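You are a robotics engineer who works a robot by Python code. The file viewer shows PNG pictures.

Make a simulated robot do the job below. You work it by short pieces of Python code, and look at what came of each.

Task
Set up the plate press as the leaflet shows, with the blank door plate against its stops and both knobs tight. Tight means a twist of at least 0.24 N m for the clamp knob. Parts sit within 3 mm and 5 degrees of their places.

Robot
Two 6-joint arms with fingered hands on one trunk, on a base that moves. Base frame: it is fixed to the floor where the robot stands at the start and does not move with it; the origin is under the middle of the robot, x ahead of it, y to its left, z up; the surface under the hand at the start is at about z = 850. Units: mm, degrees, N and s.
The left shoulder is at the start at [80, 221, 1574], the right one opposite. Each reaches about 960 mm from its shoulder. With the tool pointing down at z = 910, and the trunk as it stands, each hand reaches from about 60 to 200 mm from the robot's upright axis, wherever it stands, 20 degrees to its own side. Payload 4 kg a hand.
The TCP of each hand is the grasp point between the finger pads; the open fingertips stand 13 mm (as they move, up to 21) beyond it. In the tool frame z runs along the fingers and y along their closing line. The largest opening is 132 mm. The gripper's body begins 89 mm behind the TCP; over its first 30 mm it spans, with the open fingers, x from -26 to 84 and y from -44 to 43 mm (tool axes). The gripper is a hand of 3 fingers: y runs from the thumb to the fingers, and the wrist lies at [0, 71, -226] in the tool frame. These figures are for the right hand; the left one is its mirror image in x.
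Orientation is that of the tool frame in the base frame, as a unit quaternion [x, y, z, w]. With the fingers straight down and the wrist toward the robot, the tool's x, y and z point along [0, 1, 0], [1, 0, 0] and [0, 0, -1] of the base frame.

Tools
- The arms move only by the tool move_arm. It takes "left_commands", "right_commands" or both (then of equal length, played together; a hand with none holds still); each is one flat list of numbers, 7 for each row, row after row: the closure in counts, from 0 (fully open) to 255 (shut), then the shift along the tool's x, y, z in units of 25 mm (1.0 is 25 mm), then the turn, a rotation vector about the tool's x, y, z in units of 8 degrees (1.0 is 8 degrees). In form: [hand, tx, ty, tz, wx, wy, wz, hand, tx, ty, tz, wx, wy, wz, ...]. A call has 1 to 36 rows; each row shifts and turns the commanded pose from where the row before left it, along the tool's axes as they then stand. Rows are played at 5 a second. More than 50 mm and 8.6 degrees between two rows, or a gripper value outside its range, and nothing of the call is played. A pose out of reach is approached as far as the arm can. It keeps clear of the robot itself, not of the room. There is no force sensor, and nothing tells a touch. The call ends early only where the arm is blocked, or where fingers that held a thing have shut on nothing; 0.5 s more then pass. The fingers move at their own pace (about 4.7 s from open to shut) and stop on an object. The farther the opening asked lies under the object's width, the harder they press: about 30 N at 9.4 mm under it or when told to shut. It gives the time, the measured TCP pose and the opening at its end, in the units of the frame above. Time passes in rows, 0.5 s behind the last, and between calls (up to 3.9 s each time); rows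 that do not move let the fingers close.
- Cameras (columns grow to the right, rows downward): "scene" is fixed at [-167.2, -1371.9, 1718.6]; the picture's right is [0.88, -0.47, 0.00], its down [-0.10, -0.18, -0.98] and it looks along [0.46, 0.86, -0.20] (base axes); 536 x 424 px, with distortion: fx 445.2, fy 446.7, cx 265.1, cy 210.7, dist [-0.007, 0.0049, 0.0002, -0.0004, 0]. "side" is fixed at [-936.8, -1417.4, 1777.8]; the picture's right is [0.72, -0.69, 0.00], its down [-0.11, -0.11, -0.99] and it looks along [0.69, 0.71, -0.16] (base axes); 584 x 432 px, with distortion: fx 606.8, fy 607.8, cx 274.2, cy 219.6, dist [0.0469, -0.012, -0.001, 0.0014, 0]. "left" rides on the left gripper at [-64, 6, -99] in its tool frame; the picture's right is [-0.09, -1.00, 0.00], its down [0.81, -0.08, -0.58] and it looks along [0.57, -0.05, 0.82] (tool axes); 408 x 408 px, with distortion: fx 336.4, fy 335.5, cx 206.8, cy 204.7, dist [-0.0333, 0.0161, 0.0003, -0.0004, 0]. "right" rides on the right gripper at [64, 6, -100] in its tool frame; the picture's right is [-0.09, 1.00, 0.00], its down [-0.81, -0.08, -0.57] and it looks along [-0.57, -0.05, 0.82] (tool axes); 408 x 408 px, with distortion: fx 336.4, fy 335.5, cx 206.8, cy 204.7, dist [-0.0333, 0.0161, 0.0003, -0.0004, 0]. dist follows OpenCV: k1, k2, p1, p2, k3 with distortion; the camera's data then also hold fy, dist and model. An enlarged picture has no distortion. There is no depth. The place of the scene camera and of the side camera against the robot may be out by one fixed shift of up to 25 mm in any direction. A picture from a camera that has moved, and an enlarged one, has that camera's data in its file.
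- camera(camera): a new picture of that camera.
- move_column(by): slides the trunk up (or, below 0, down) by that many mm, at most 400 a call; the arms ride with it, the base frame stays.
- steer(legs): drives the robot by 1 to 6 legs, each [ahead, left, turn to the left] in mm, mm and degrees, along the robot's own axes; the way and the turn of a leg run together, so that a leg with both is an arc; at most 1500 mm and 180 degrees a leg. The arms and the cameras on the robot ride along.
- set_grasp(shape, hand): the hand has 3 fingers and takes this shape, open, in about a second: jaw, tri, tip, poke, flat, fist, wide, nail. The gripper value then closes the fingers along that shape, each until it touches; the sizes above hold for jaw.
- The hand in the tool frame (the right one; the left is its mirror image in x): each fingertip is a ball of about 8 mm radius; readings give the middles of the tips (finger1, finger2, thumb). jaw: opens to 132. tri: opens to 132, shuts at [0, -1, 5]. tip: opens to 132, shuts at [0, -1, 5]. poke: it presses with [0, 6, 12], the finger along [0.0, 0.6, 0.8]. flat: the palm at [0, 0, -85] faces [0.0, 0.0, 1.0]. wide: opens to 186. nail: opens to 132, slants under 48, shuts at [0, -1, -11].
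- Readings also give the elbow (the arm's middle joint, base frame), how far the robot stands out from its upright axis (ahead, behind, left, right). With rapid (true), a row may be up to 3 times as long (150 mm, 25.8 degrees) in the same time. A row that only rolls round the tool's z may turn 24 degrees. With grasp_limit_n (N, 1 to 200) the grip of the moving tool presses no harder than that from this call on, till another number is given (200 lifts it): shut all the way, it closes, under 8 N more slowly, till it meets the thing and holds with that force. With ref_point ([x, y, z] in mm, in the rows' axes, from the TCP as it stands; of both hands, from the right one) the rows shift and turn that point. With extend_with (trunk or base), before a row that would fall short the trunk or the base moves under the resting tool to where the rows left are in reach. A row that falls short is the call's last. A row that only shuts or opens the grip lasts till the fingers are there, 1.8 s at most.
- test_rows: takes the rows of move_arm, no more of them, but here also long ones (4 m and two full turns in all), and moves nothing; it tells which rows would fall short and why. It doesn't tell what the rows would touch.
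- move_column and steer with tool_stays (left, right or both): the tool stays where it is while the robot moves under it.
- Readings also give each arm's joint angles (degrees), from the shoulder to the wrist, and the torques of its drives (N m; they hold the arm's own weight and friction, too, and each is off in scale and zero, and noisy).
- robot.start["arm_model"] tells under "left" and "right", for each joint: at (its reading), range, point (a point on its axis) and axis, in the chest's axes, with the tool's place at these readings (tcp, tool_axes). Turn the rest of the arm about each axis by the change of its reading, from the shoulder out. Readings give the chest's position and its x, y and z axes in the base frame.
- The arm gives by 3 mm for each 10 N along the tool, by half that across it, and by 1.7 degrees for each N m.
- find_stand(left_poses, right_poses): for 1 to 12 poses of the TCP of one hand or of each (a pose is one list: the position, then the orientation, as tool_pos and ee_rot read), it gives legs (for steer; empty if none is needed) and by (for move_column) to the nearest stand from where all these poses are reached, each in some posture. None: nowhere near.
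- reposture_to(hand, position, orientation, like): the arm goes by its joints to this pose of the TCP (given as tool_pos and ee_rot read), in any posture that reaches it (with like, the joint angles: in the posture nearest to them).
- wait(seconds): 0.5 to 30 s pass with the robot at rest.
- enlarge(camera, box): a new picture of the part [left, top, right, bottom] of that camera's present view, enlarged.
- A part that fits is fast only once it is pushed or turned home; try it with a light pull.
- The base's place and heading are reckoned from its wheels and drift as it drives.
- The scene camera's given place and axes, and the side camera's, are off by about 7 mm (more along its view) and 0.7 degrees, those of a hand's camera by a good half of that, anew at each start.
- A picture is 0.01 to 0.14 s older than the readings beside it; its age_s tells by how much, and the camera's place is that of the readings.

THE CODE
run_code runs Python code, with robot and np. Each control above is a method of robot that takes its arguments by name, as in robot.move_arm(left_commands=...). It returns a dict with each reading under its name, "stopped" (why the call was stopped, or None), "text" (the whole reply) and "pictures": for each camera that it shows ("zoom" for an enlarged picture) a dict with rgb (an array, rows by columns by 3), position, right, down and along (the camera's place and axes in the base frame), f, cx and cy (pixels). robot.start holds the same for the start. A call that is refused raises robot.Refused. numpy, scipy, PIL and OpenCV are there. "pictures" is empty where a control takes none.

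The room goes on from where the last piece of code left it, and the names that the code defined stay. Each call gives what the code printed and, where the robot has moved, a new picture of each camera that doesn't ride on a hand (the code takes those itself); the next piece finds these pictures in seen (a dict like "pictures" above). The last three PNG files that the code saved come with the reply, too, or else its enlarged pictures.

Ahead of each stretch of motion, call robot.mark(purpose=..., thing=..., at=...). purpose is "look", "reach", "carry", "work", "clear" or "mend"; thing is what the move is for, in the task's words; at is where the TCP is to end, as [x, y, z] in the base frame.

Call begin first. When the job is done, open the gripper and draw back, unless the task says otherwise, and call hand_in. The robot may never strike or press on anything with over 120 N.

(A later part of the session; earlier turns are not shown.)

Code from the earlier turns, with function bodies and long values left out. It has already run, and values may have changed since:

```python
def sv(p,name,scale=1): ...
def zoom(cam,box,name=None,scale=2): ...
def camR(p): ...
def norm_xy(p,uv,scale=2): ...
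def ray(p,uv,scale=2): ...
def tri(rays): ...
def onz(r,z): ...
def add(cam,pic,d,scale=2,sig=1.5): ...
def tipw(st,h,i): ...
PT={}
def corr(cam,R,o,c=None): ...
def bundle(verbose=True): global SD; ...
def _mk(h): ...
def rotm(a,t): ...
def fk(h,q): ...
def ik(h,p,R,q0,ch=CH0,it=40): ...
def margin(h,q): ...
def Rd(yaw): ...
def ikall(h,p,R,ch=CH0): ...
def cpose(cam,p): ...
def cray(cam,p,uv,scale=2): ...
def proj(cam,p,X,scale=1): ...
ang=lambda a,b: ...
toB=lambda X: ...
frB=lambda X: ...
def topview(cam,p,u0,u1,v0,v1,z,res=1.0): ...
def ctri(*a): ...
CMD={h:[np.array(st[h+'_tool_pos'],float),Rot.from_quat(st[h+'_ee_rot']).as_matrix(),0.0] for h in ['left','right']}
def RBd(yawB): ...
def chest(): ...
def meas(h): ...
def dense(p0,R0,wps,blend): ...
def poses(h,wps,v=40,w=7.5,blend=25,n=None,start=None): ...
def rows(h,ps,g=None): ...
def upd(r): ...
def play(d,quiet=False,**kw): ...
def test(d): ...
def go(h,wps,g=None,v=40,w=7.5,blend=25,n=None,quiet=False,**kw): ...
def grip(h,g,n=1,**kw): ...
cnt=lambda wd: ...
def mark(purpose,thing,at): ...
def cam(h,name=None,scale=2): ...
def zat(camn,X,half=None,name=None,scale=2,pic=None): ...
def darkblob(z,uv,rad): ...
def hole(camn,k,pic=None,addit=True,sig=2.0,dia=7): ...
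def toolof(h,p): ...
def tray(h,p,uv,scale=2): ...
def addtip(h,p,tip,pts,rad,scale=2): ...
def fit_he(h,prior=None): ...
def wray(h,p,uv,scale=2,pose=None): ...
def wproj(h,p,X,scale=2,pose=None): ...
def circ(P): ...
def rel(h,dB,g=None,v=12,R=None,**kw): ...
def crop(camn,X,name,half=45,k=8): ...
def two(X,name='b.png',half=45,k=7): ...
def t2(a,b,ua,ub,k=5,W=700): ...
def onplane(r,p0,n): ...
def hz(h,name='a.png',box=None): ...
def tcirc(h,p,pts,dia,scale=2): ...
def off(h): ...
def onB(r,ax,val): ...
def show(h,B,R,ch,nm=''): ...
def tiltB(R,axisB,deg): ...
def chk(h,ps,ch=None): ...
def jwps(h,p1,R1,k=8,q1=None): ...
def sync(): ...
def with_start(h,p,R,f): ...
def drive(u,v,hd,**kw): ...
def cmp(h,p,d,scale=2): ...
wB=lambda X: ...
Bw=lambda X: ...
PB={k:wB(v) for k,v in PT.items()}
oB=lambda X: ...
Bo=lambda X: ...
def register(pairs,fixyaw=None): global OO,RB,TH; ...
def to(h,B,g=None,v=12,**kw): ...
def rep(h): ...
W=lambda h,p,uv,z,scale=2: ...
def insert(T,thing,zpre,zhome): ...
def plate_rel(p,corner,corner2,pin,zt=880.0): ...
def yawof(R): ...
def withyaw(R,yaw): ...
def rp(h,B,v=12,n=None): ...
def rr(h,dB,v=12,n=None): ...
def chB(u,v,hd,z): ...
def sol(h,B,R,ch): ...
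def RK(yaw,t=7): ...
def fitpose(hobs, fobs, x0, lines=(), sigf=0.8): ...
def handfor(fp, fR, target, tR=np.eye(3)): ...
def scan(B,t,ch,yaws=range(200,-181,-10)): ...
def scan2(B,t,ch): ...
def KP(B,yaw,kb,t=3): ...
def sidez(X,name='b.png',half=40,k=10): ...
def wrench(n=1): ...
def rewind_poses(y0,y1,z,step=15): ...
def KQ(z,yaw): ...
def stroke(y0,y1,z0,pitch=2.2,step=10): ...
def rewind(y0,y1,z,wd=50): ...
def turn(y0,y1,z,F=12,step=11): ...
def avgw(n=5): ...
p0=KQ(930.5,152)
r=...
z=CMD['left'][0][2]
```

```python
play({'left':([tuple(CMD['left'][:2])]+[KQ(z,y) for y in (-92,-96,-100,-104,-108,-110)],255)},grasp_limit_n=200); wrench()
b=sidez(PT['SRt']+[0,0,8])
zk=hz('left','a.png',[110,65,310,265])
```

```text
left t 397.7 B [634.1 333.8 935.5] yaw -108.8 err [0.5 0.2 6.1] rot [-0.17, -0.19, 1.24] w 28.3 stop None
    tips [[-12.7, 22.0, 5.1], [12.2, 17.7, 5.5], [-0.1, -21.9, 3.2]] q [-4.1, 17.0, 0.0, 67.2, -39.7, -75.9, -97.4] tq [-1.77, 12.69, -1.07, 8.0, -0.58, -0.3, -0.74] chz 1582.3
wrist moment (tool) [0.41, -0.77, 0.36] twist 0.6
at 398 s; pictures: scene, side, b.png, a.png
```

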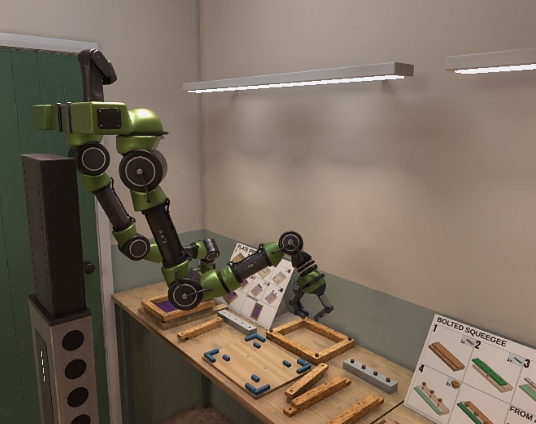

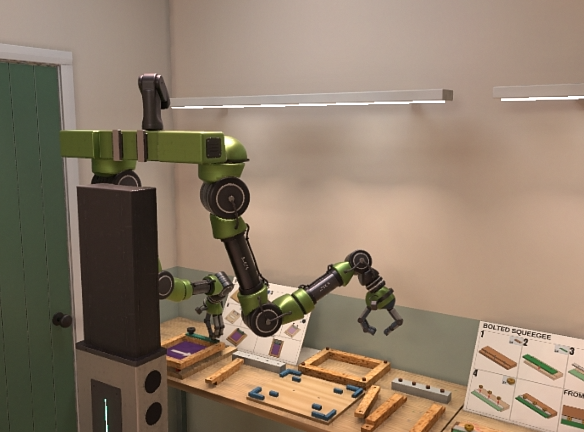

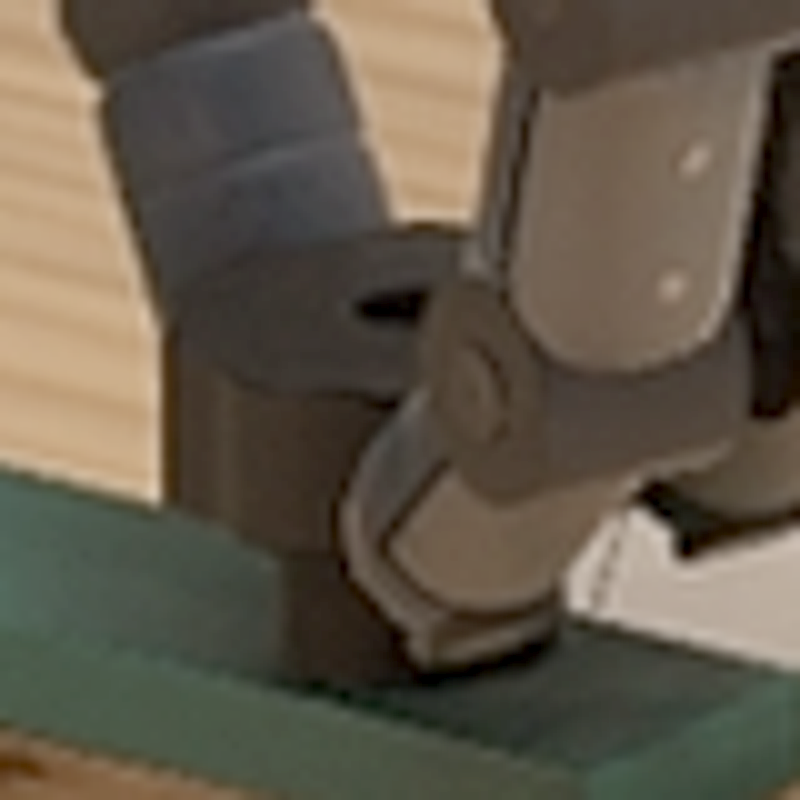

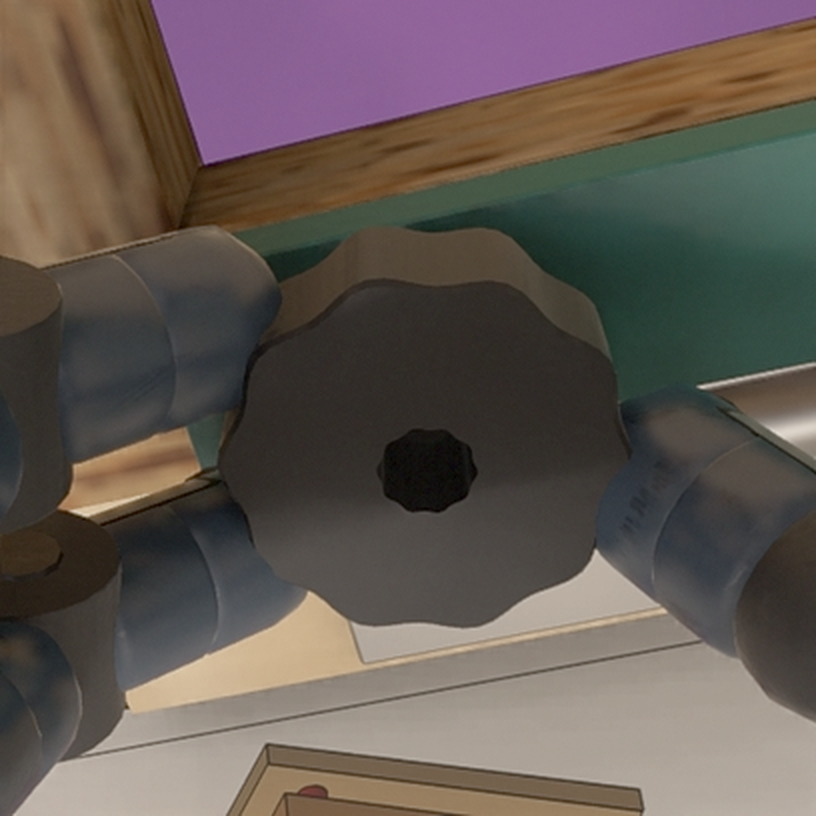

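```python
mark('clear','black clamp knob',Bo([633,334,970]))
grip('left',cnt(52),1); wrench()
AX=np.array([631.0,452.6])
mark('reach','black clamp knob',Bo([633,454,936]))
c0=CMD['left'][0]
ps=poses('left',[(c0+[0,0,34],None),KQ(z+34,-118),KQ(z+12,-118)],v=25,blend=14)
chk('left',ps); r=test({'left':(ps,None)})
if 'every row' in r['text']:
    play({'left':(ps,None)})
    zk=hz('left','a.png',[110,65,310,265])
    b=sidez((PT['SRt']+PT['SLt'])/2,half=100,k=5)
```

```text
left t 398.9 B [631.4 334.5 935.2] yaw -109.6 err [-2.3  0.9  5.8] rot [-0.03, -0.11, 0.43] w 51.7 stop None
    tips [[-11.8, 33.9, 5.0], [11.9, 35.0, 4.8], [0.0, -34.6, 4.1]] q [-4.1, 16.8, 0.0, 67.5, -39.7, -75.4, -98.3] tq [-1.56, 14.57, -0.57, 8.44, -0.48, 0.12, 0.01] chz 1581.7
wrist moment (tool) [0.55, 0.02, 0.04] twist 0.04
left [39, 37, 40, 43, 46, 49, 52, 53] [  11.   17.   68.  -34.  -62. -119.]
every row is in reach
left fingertips at the last pose, as now bent (base frame): [[503.0, 545.0, 943.0], [526.0, 538.0, 943.0], [533.0, 608.0, 944.0]]
left t 401.0 B [633.  452.1 946.6] yaw -117.6 err [-0.9 -1.1  5.2] rot [0.0, 0.0, 0.37] w 51.2 stop None
    tips [[-11.8, 33.9, 5.0], [11.9, 33.3, 4.8], [0.0, -34.6, 4.1]] q [10.6, 16.1, 0.0, 70.5, -34.2, -63.5, -119.1] tq [-1.83, 14.38, -1.08, 8.26, -0.5, 0.3, 0.15] chz 1581.7
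at 401 s; pictures: scene, side, a.png, b.png
```

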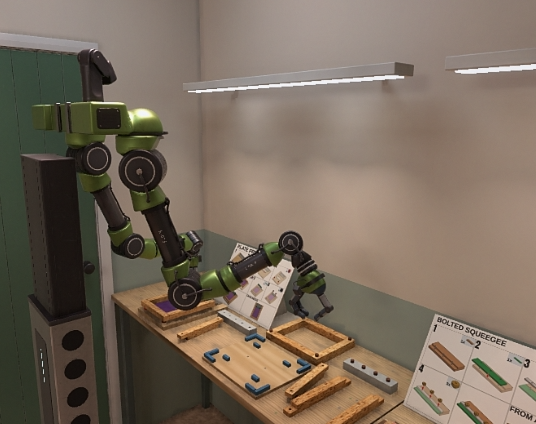

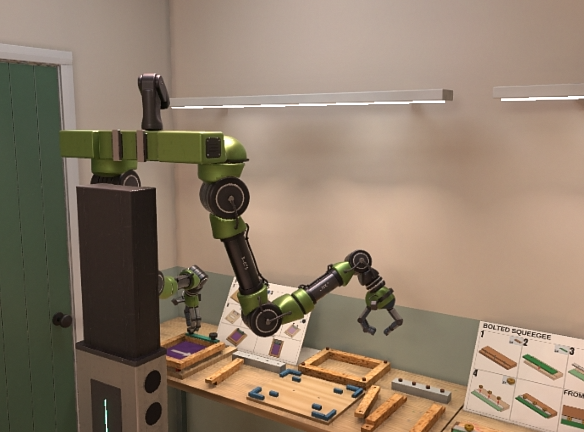

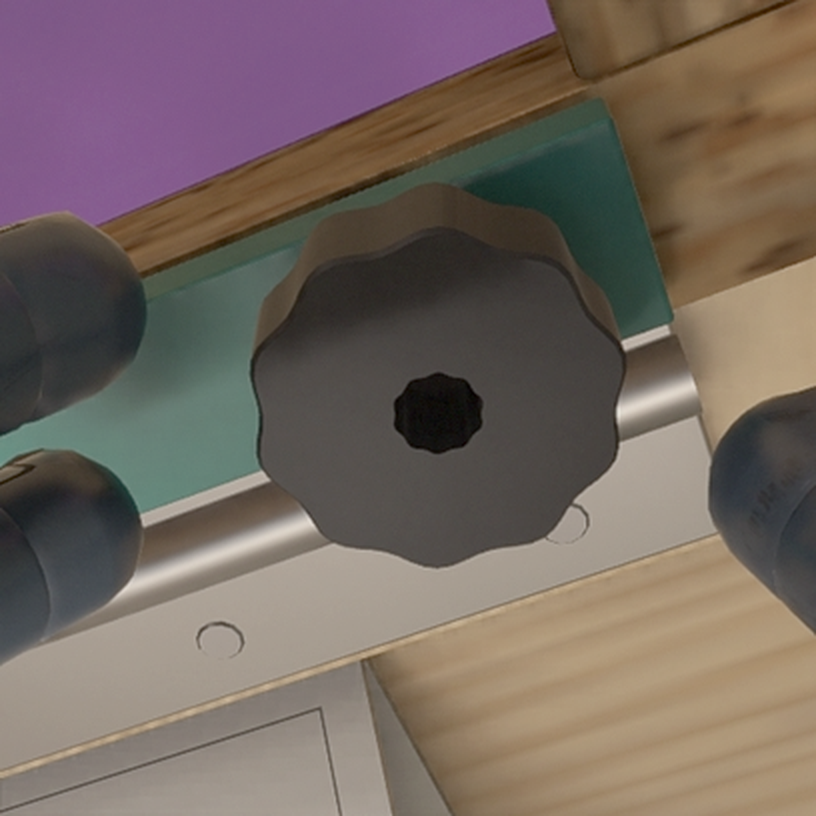

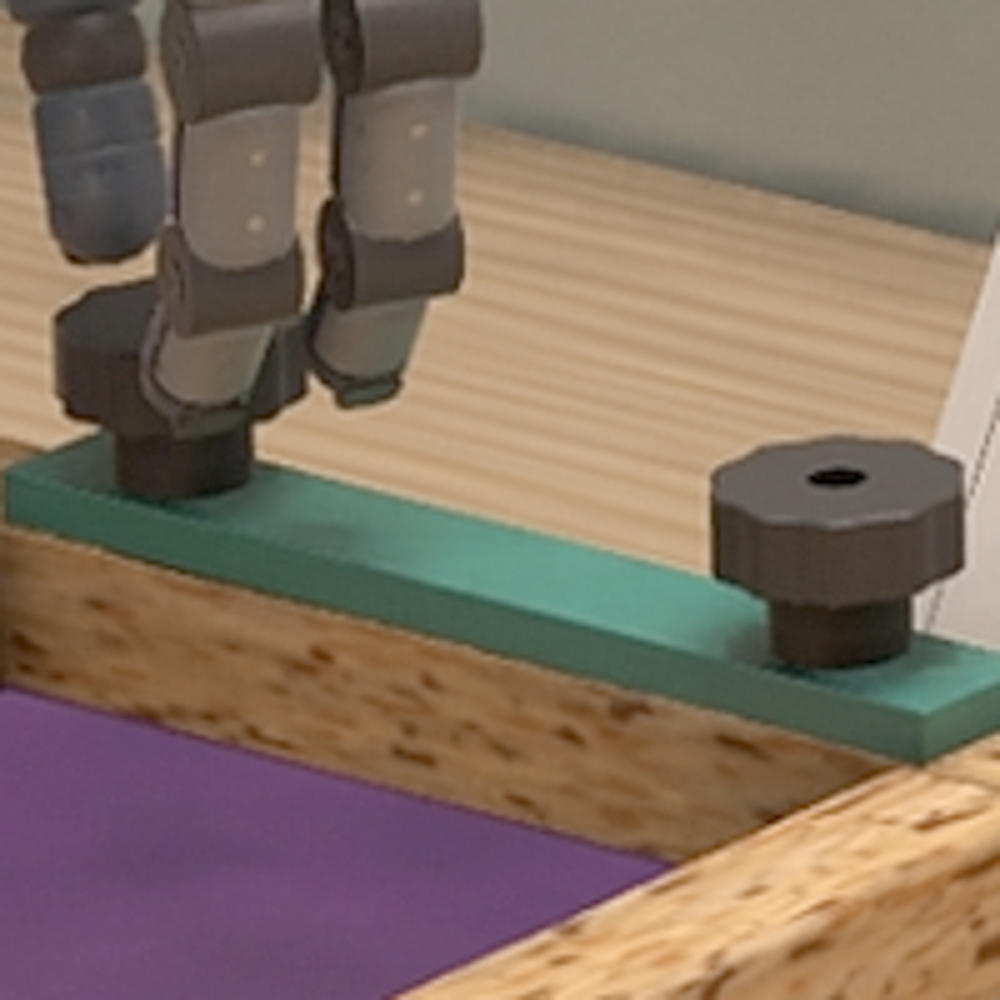

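```python
lob=[(440,226),(558,261),(626,356),(615,462),(542,541),(440,568),(335,543),(262,467),(251,363),(318,266)]
p,R=meas('left'); kk=tcirc('left',zk,lob,36); print(kk)
d=toB(R@(kk-[-1.8,1.7,-1.8])); print(d)
AX=AX+d[:2]; z=z+12+d[2]
go('left',[KQ(z,-118)],g=cnt(44),v=8)
mark('work','black clamp knob',Bo([633,454,936]))
play({'left':([tuple(CMD['left'][:2])]+[KQ(z,y) for y in (-120,-124,-128,-132,-134)],255)}); wrench()
zk=hz('left','a.png',[110,65,310,265])
b=sidez(PT['SLt']+[0,0,8])
```

```text
[-1.9 -0.2  9.9]
[  0.8   1.7 -11.7]
left t 402.2 B [633.4 452.6 935.2] yaw -117.6 err [-1.2 -2.4  5.5] rot [-0.04, -0.11, 0.37] w 44.5 stop None
    tips [[-12.2, 30.0, 4.9], [12.0, 27.9, 4.8], [0.0, -32.5, 2.9]] q [10.7, 16.8, 0.0, 67.5, -34.9, -61.4, -117.6] tq [-1.71, 15.07, -0.92, 8.18, -0.45, 0.3, 0.14] chz 1581.7
left t 404.9 B [634.6 452.8 934.4] yaw -132.7 err [-0.1 -1.4  4.7] rot [-0.05, -0.1, 1.27] w 27.9 stop None
    tips [[-11.3, 22.8, 5.0], [11.8, 18.3, 4.0], [-0.6, -21.6, 2.3]] q [12.3, 14.4, 0.0, 70.8, -27.0, -53.6, -135.0] tq [0.03, 12.73, -1.22, 8.88, -1.24, -0.31, -0.98] chz 1583.1
wrist moment (tool) [0.39, -1.28, 0.24] twist 0.64
at 405 s; pictures: scene, side, a.png, b.png
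```

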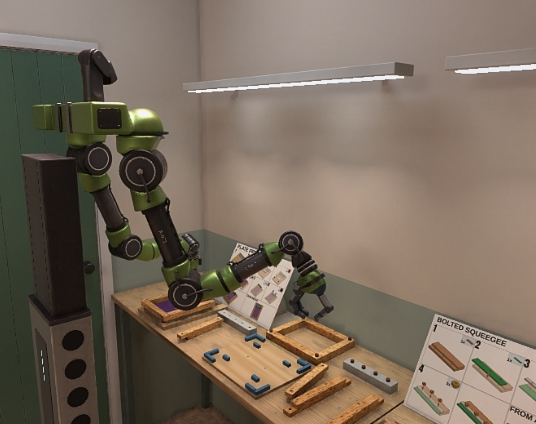

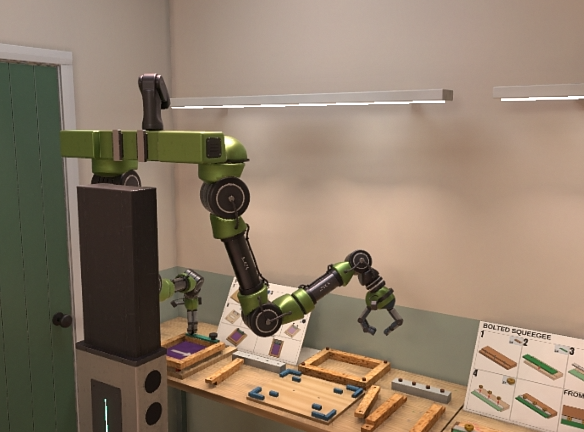

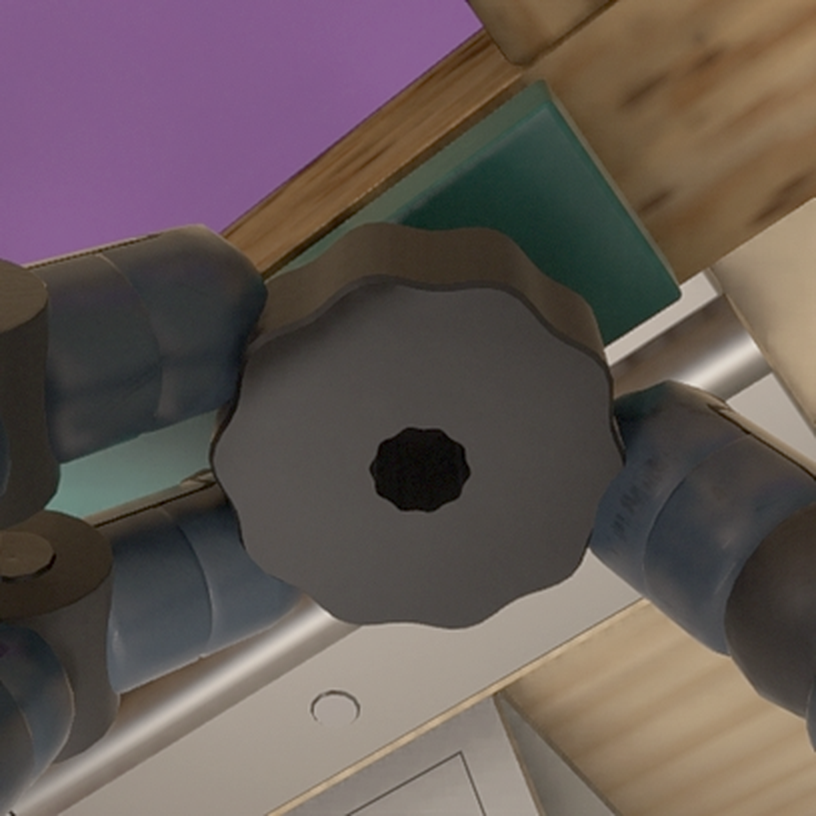

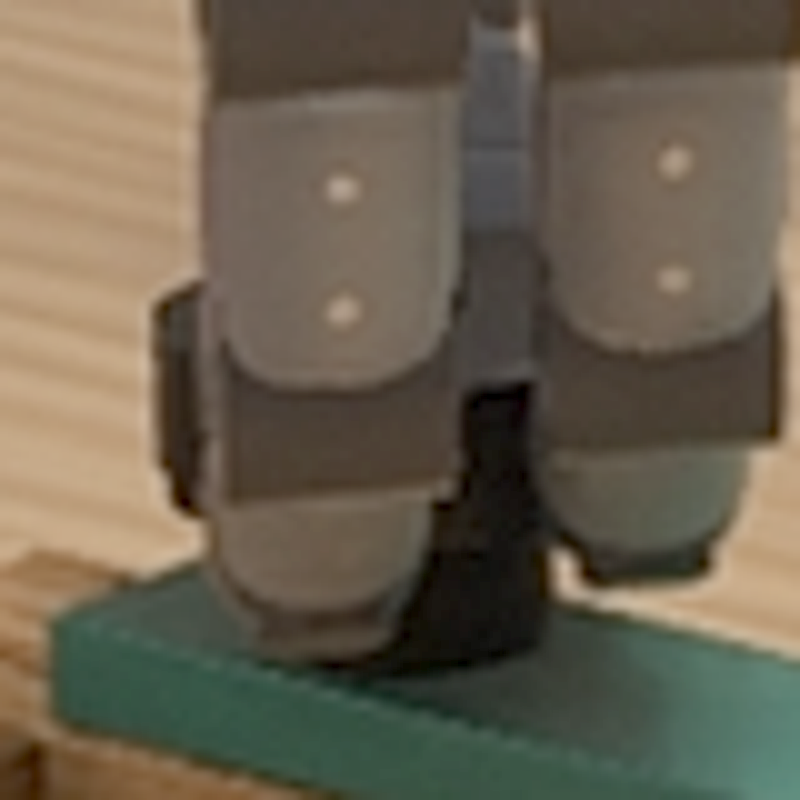

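```python
mark('clear','plate press',Bo([440,440,1090]))
grip('left',cnt(52),1); wrench()
c0=CMD['left'][0]
ps=poses('left',[(c0+[0,0,50],None),(Bo([440,440,1090]),RK(-120,0))],v=35,blend=25)
chk('left',ps); r=test({'left':(ps,None)})
if 'every row' in r['text']:
    play({'left':(ps,cnt(100)),'right':([tuple(CMD['right'][:2])]*len(ps),cnt(75))})
    Lf=cam('left','a.png')
    zoom('side',[160,310,245,375],'b.png')
    zoom('side',[215,270,320,375],'c.png',scale=3)
```

```text
left t 406.3 B [632.3 453.5 937.2] yaw -133.7 err [-2.4 -0.7  7.5] rot [-0.05, -0.1, 0.33] w 52.6 stop None
    tips [[-11.9, 34.2, 5.2], [12.6, 34.3, 4.9], [-0.9, -35.2, 4.6]] q [12.5, 14.2, 0.0, 71.2, -26.4, -53.3, -136.4] tq [-2.1, 13.99, -0.7, 8.35, -0.26, 0.43, 0.11] chz 1581.8
wrist moment (tool) [0.62, 0.03, -0.08] twist -0.09
left [34, 31, 31, 31, 31, 31, 31, 28, 23, 21] [  16.  -11.  126.  -27.  -84. -141.]
every row is in reach
left fingertips at the last pose, as now bent (base frame): [[315.0, 490.0, 1091.0], [338.0, 481.0, 1091.0], [347.0, 552.0, 1092.0]]
left t 408.9 B [ 437.6  437.9 1095.7] yaw -119.6 err [-2.4 -2.1  5.7] rot [-0.04, -0.11, 0.41] w 100.2 stop None
    tips [[-13.0, 58.1, 5.0], [12.6, 57.5, 6.0], [0.4, -59.1, 3.7]] q [15.3, -11.9, 0.0, 127.5, -26.9, -85.3, -140.2] tq [-2.2, 5.75, -1.1, 8.27, -0.37, 0.42, 0.07] chz 1582.4
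right t 408.9 B [ 497.8 -454.7 1131.2] yaw 105.6 err [-0.7  0.2  0. ] rot [0.0, -0.0, -0.11] w 72.1 stop None
    tips [[11.4, 44.8, 5.0], [-11.9, 45.2, 5.3], [-0.8, -47.5, 4.2]] q [35.2, 11.2, 0.0, 108.4, -24.2, -86.5, -146.3] tq [-1.57, 12.79, 0.12, 7.63, -0.29, 0.65, 0.3] chz 1582.4
at 409 s; pictures: scene, side, a.png, b.png, c.png
```

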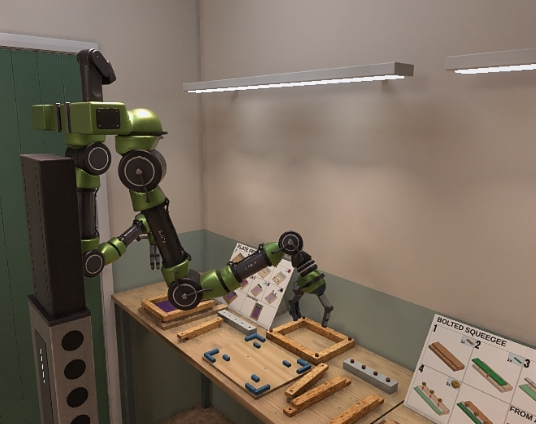

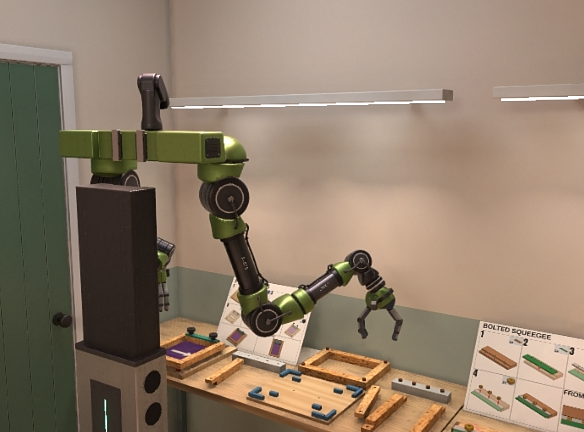

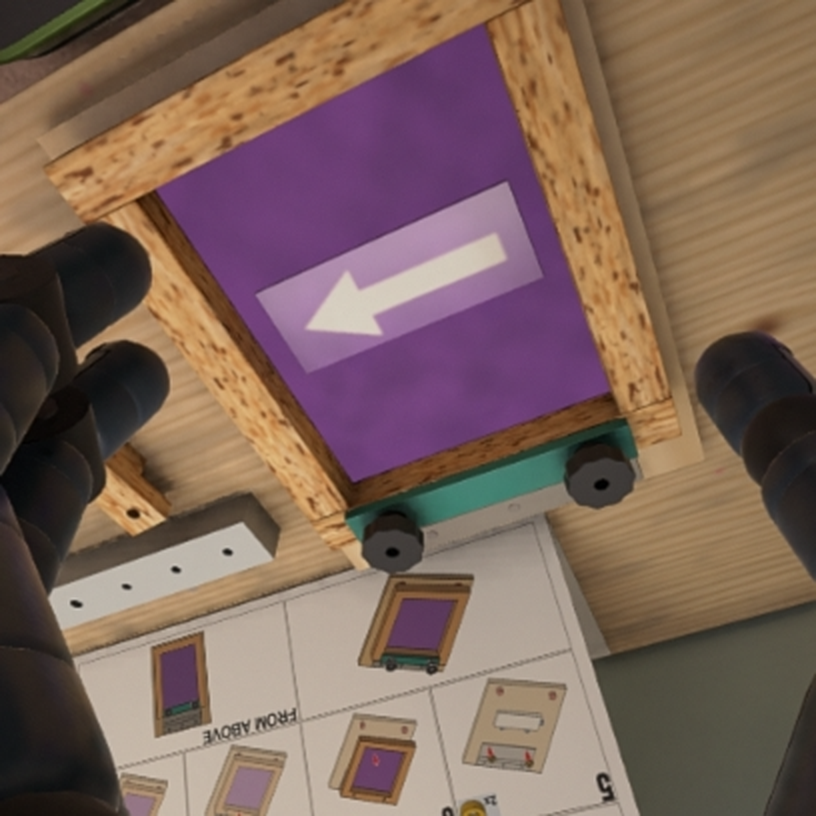

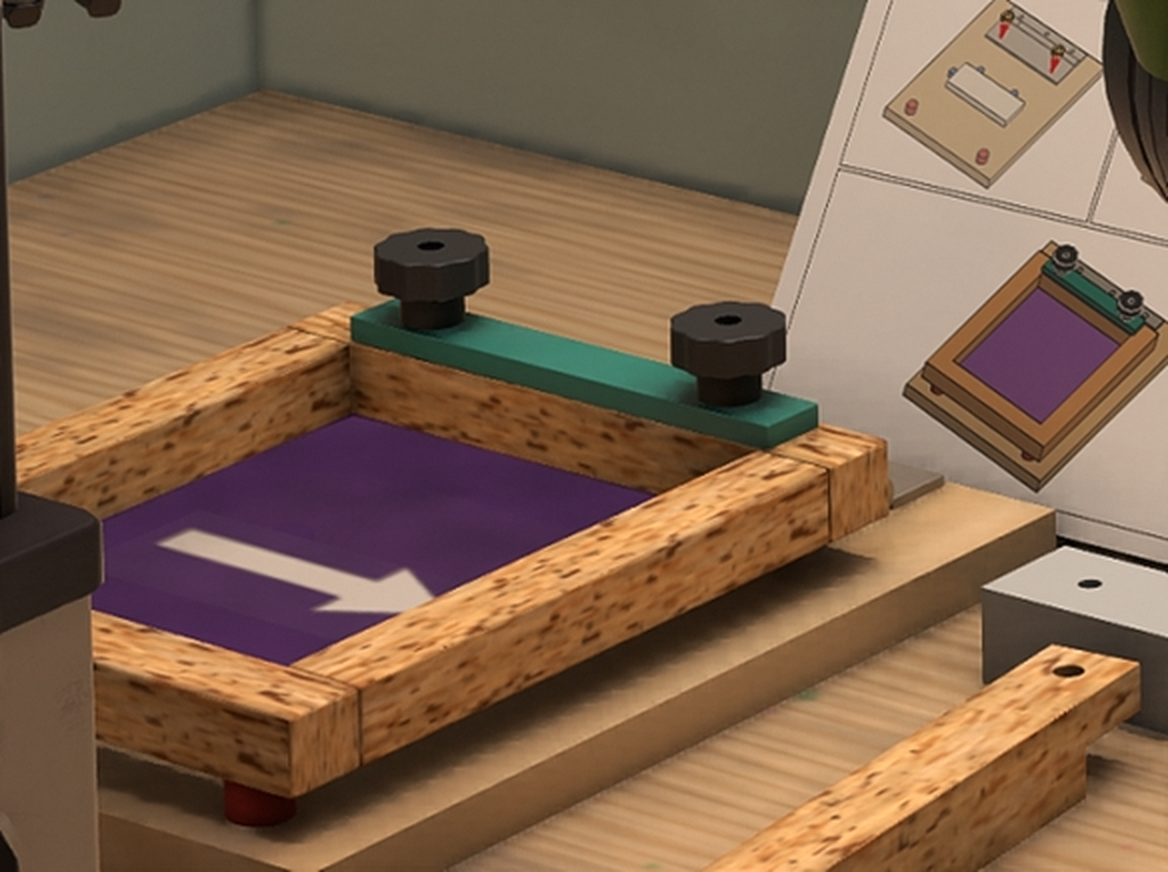

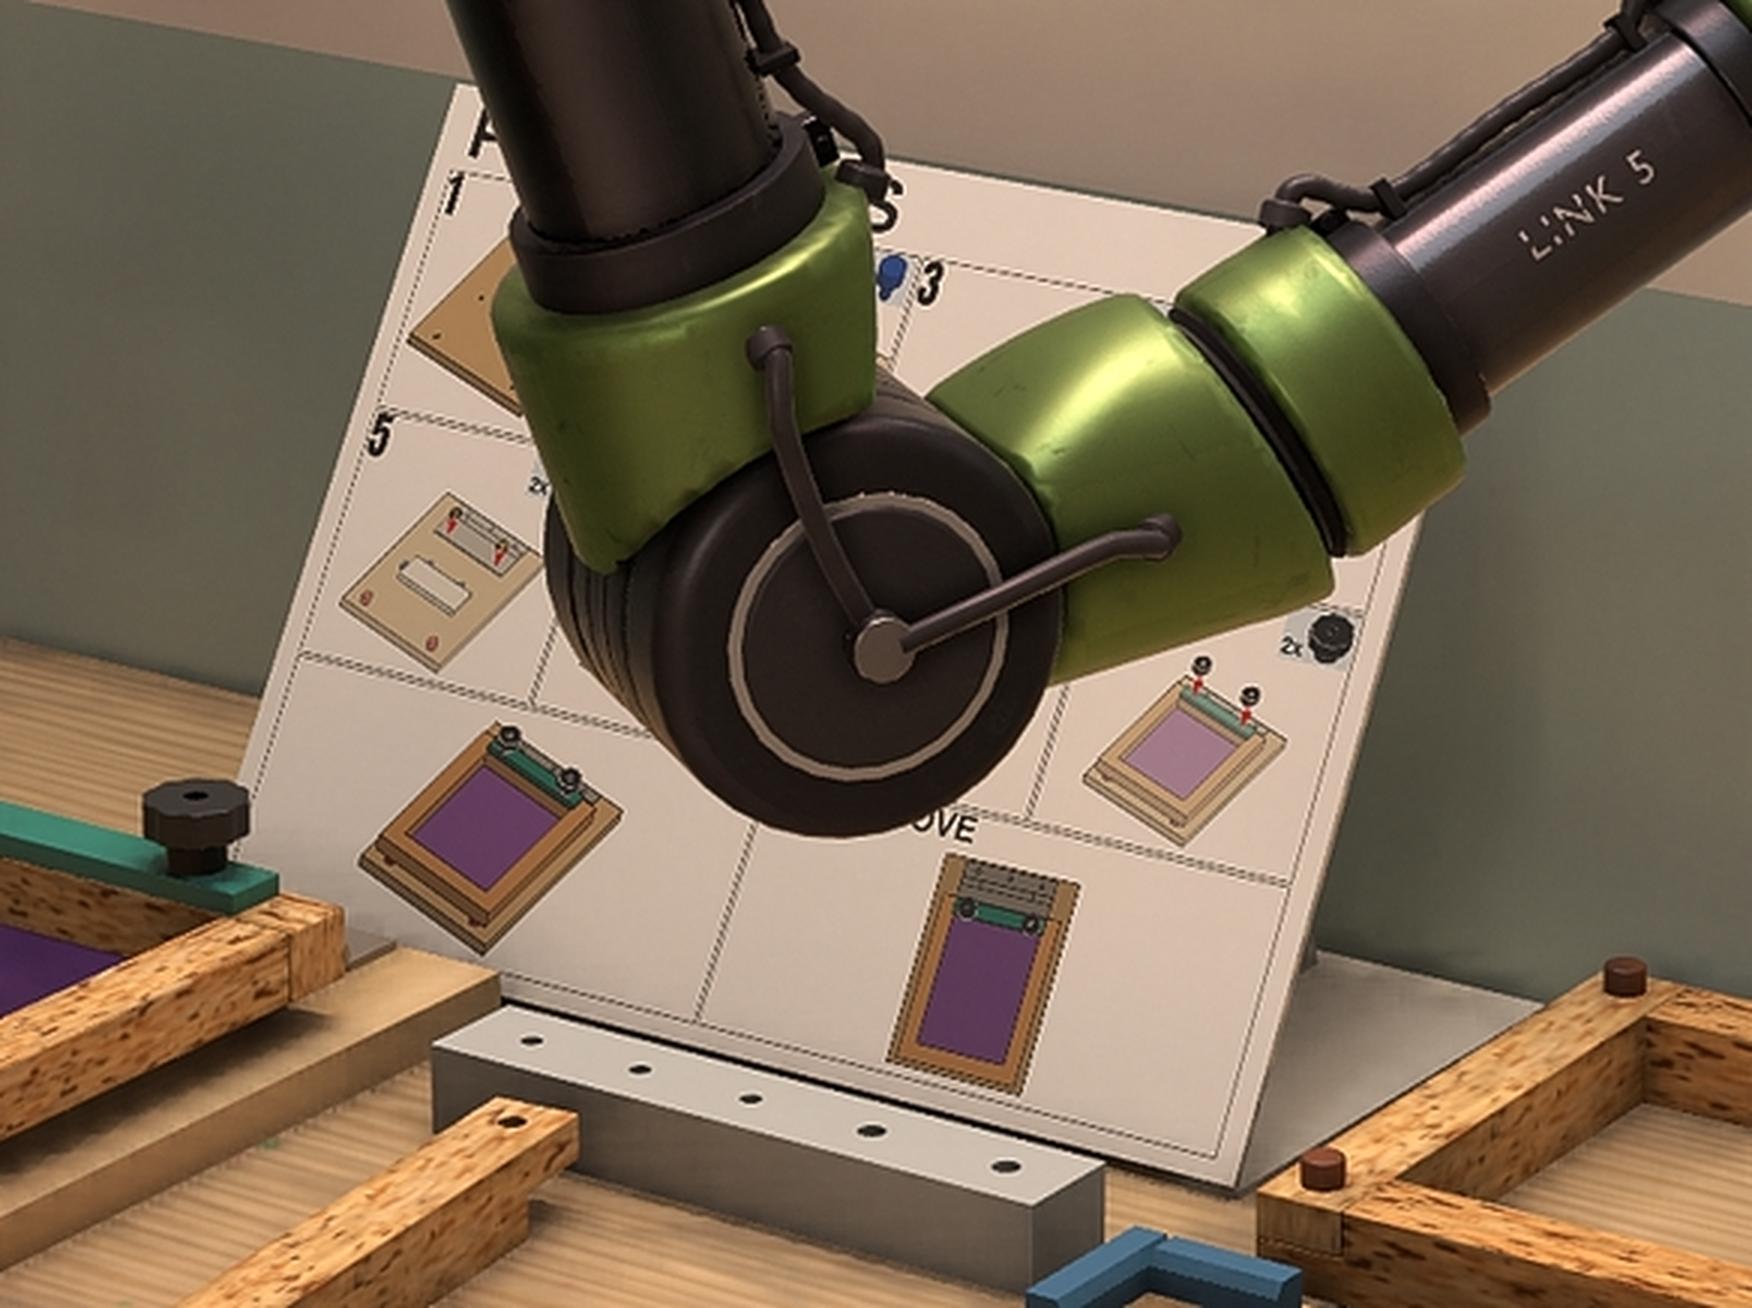

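```python
z1=zoom('left',[0,40,110,150],'a.png'); z2=zoom('left',[260,150,370,260],'b.png'); z3=zoom('left',[220,0,330,110],'c.png')
print({k:np.round(v,1).tolist() for k,v in PB.items()})
for q in ((257,295),(508,181),(543,277),(309,373)): print('plate',[oB(W('left',Lf,q,zz)).round(1).tolist() for zz in (874,877)])
for q in ((392,551),(601,484)): print('knob',oB(W('left',Lf,q,937.5)))
```

```text
{'A': [511.1, 470.0, 868.3], 'B': [545.5, 433.3, 868.3], 'BcB': [375.3, 268.1, 851.7], 'BcT': [376.1, 268.2, 868.3], 'C': [545.4, 353.4, 868.3], 'F1': [626.2, 724.2, 874.4], 'F2': [628.2, 603.7, 874.4], 'G1': [734.3, 710.8, 858.3], 'G2': [710.1, 593.0, 858.3], 'HFL': [616.9, 477.6, 873.6], 'HFR': [617.0, 309.0, 873.6], 'J1': [509.8, -134.1, 862.8], 'J2': [509.7, -233.9, 862.8], 'K1': [537.6, 91.2, 874.9], 'K2': [455.0, 51.3, 874.9], 'P1': [817.3, -398.5, 862.2], 'P2': [871.5, -395.1, 862.2], 'P3': [881.7, -533.4, 862.2], 'P4': [826.1, -537.9, 862.2], 'P4b': [827.0, -538.3, 851.7], 'Q1': [734.9, -399.8, 880.6], 'Q2': [774.3, -399.8, 880.6], 'Q3': [774.0, -599.9, 880.6], 'Q4': [735.0, -599.7, 880.6], 'Q4b': [735.2, -600.0, 851.7], 'RL': [399.9, 478.8, 868.3], 'RR': [399.6, 308.1, 868.3], 'RkBR': [659.0, -3.1, 881.0], 'RkFL': [620.4, 227.1, 881.0], 'RkFR': [619.7, -2.9, 881.0], 'SLb': [631.8, 452.7, 873.6], 'SLt': [631.6, 452.9, 922.7], 'SRb': [632.3, 333.0, 873.6], 'SRt': [631.6, 333.2, 922.7], 'W1': [394.9, 145.7, 880.7], 'W2': [584.1, 167.5, 880.7], 'W3': [470.1, -409.0, 880.7], 'W4': [657.1, -373.2, 880.7], 'W5': [419.0, -458.9, 865.6], 'Y1': [795.9, 593.1, 858.3], 'Y2': [874.4, -580.2, 858.3], 'b1': [640.1, 202.3, 889.4], 'b2': [639.9, 159.3, 889.4], 'b3': [640.1, 116.3, 889.4], 'lf1': [621.2, 470.6, 981.0], 'lf2': [626.0, 493.4, 980.5], 'lt': [477.5, 510.9, 980.8], 'q1': [753.8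, -424.6, 889.5], 'q4': [754.5, -574.4, 889.1], 'r1': [640.5, 70.7, 893.7], 'r2': [640.6, 20.8, 893.7], 'rt': [498.3, -128.5, 982.4]}
plate [[487.0, 321.6, 874.0], [486.0, 322.9, 877.0]]
plate [[485.5, 462.7, 874.0], [484.5, 462.7, 877.0]]
plate [[540.0, 462.4, 874.0], [538.5, 462.4, 877.0]]
plate [[541.2, 322.4, 874.0], [539.7, 323.7, 877.0]]
knob [632.  333.  937.5]
knob [631.9 453.3 937.5]
at 409 s; pictures: a.png, b.png, c.png
```

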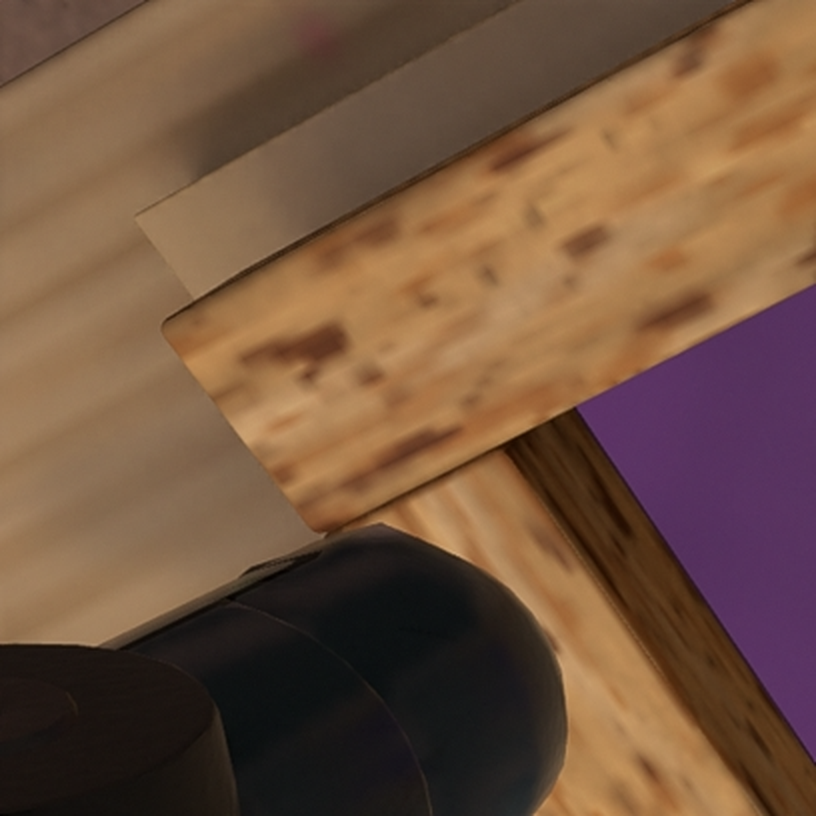

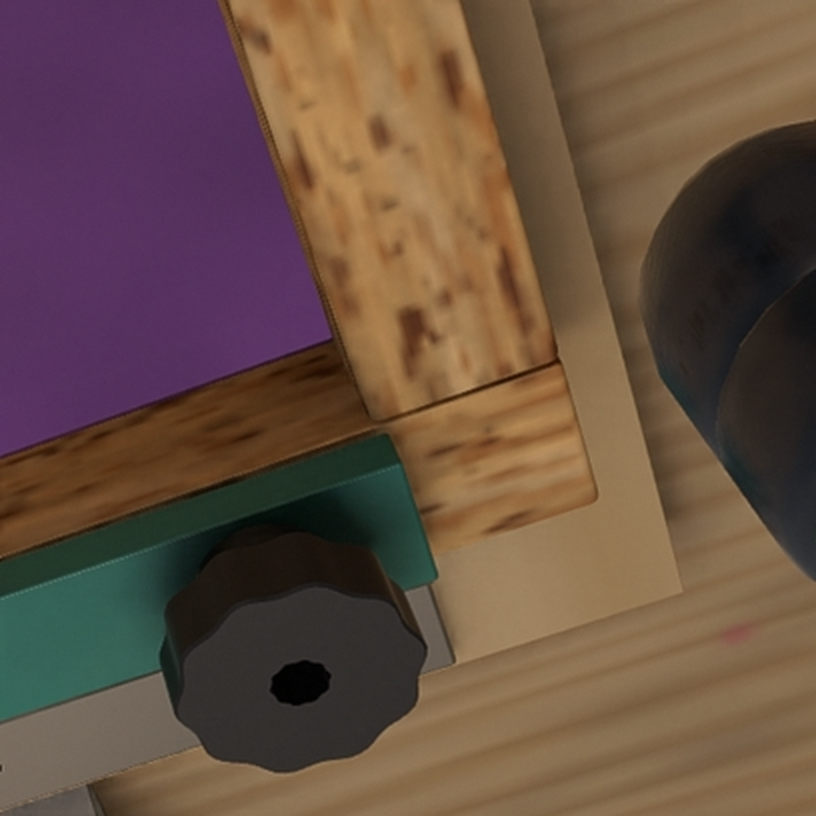

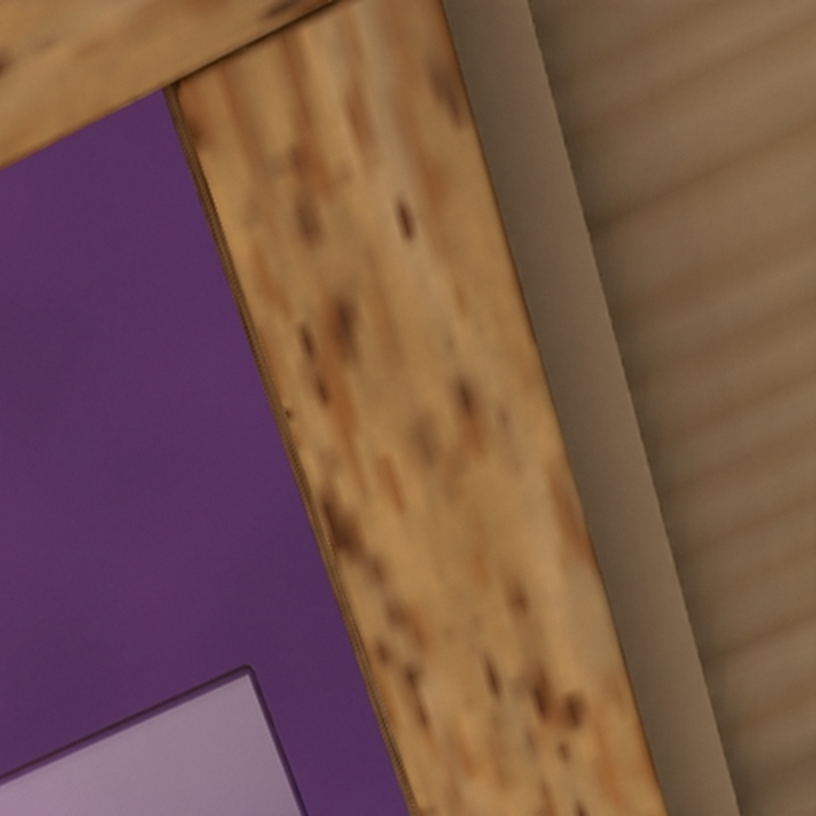

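```python
f=lambda z,q,h: oB(W('left',z,q,h)).round(1).tolist()
print('board FR',f(z1,(135,215),868.3),'frame FR',f(z1,(159,328),906))
print('board BL',f(z2,(683,590),868.3),'frame BL',f(z2,(598,498),906))
print('board left',f(z3,(526,0),868.3),f(z3,(738,816),868.3),'frame left',f(z3,(440,0),906),f(z3,(665,816),906))
print('plate corner',f(z3,(250,664),877))
```

```text
board FR [375.8, 268.1, 868.3] frame FR [386.9, 283.7, 906.0]
board BL [707.2, 518.2, 868.3] frame BL [645.9, 503.3, 906.0]
board left [428.2, 517.8, 868.3] [534.3, 517.8, 868.3] frame left [418.8, 503.2, 906.0] [512.7, 503.0, 906.0]
plate corner [483.6, 463.0, 877.0]
at 409 s; pictures: none, as the robot has not moved
```

Request:
hand_in()

```text
Handed in.
```

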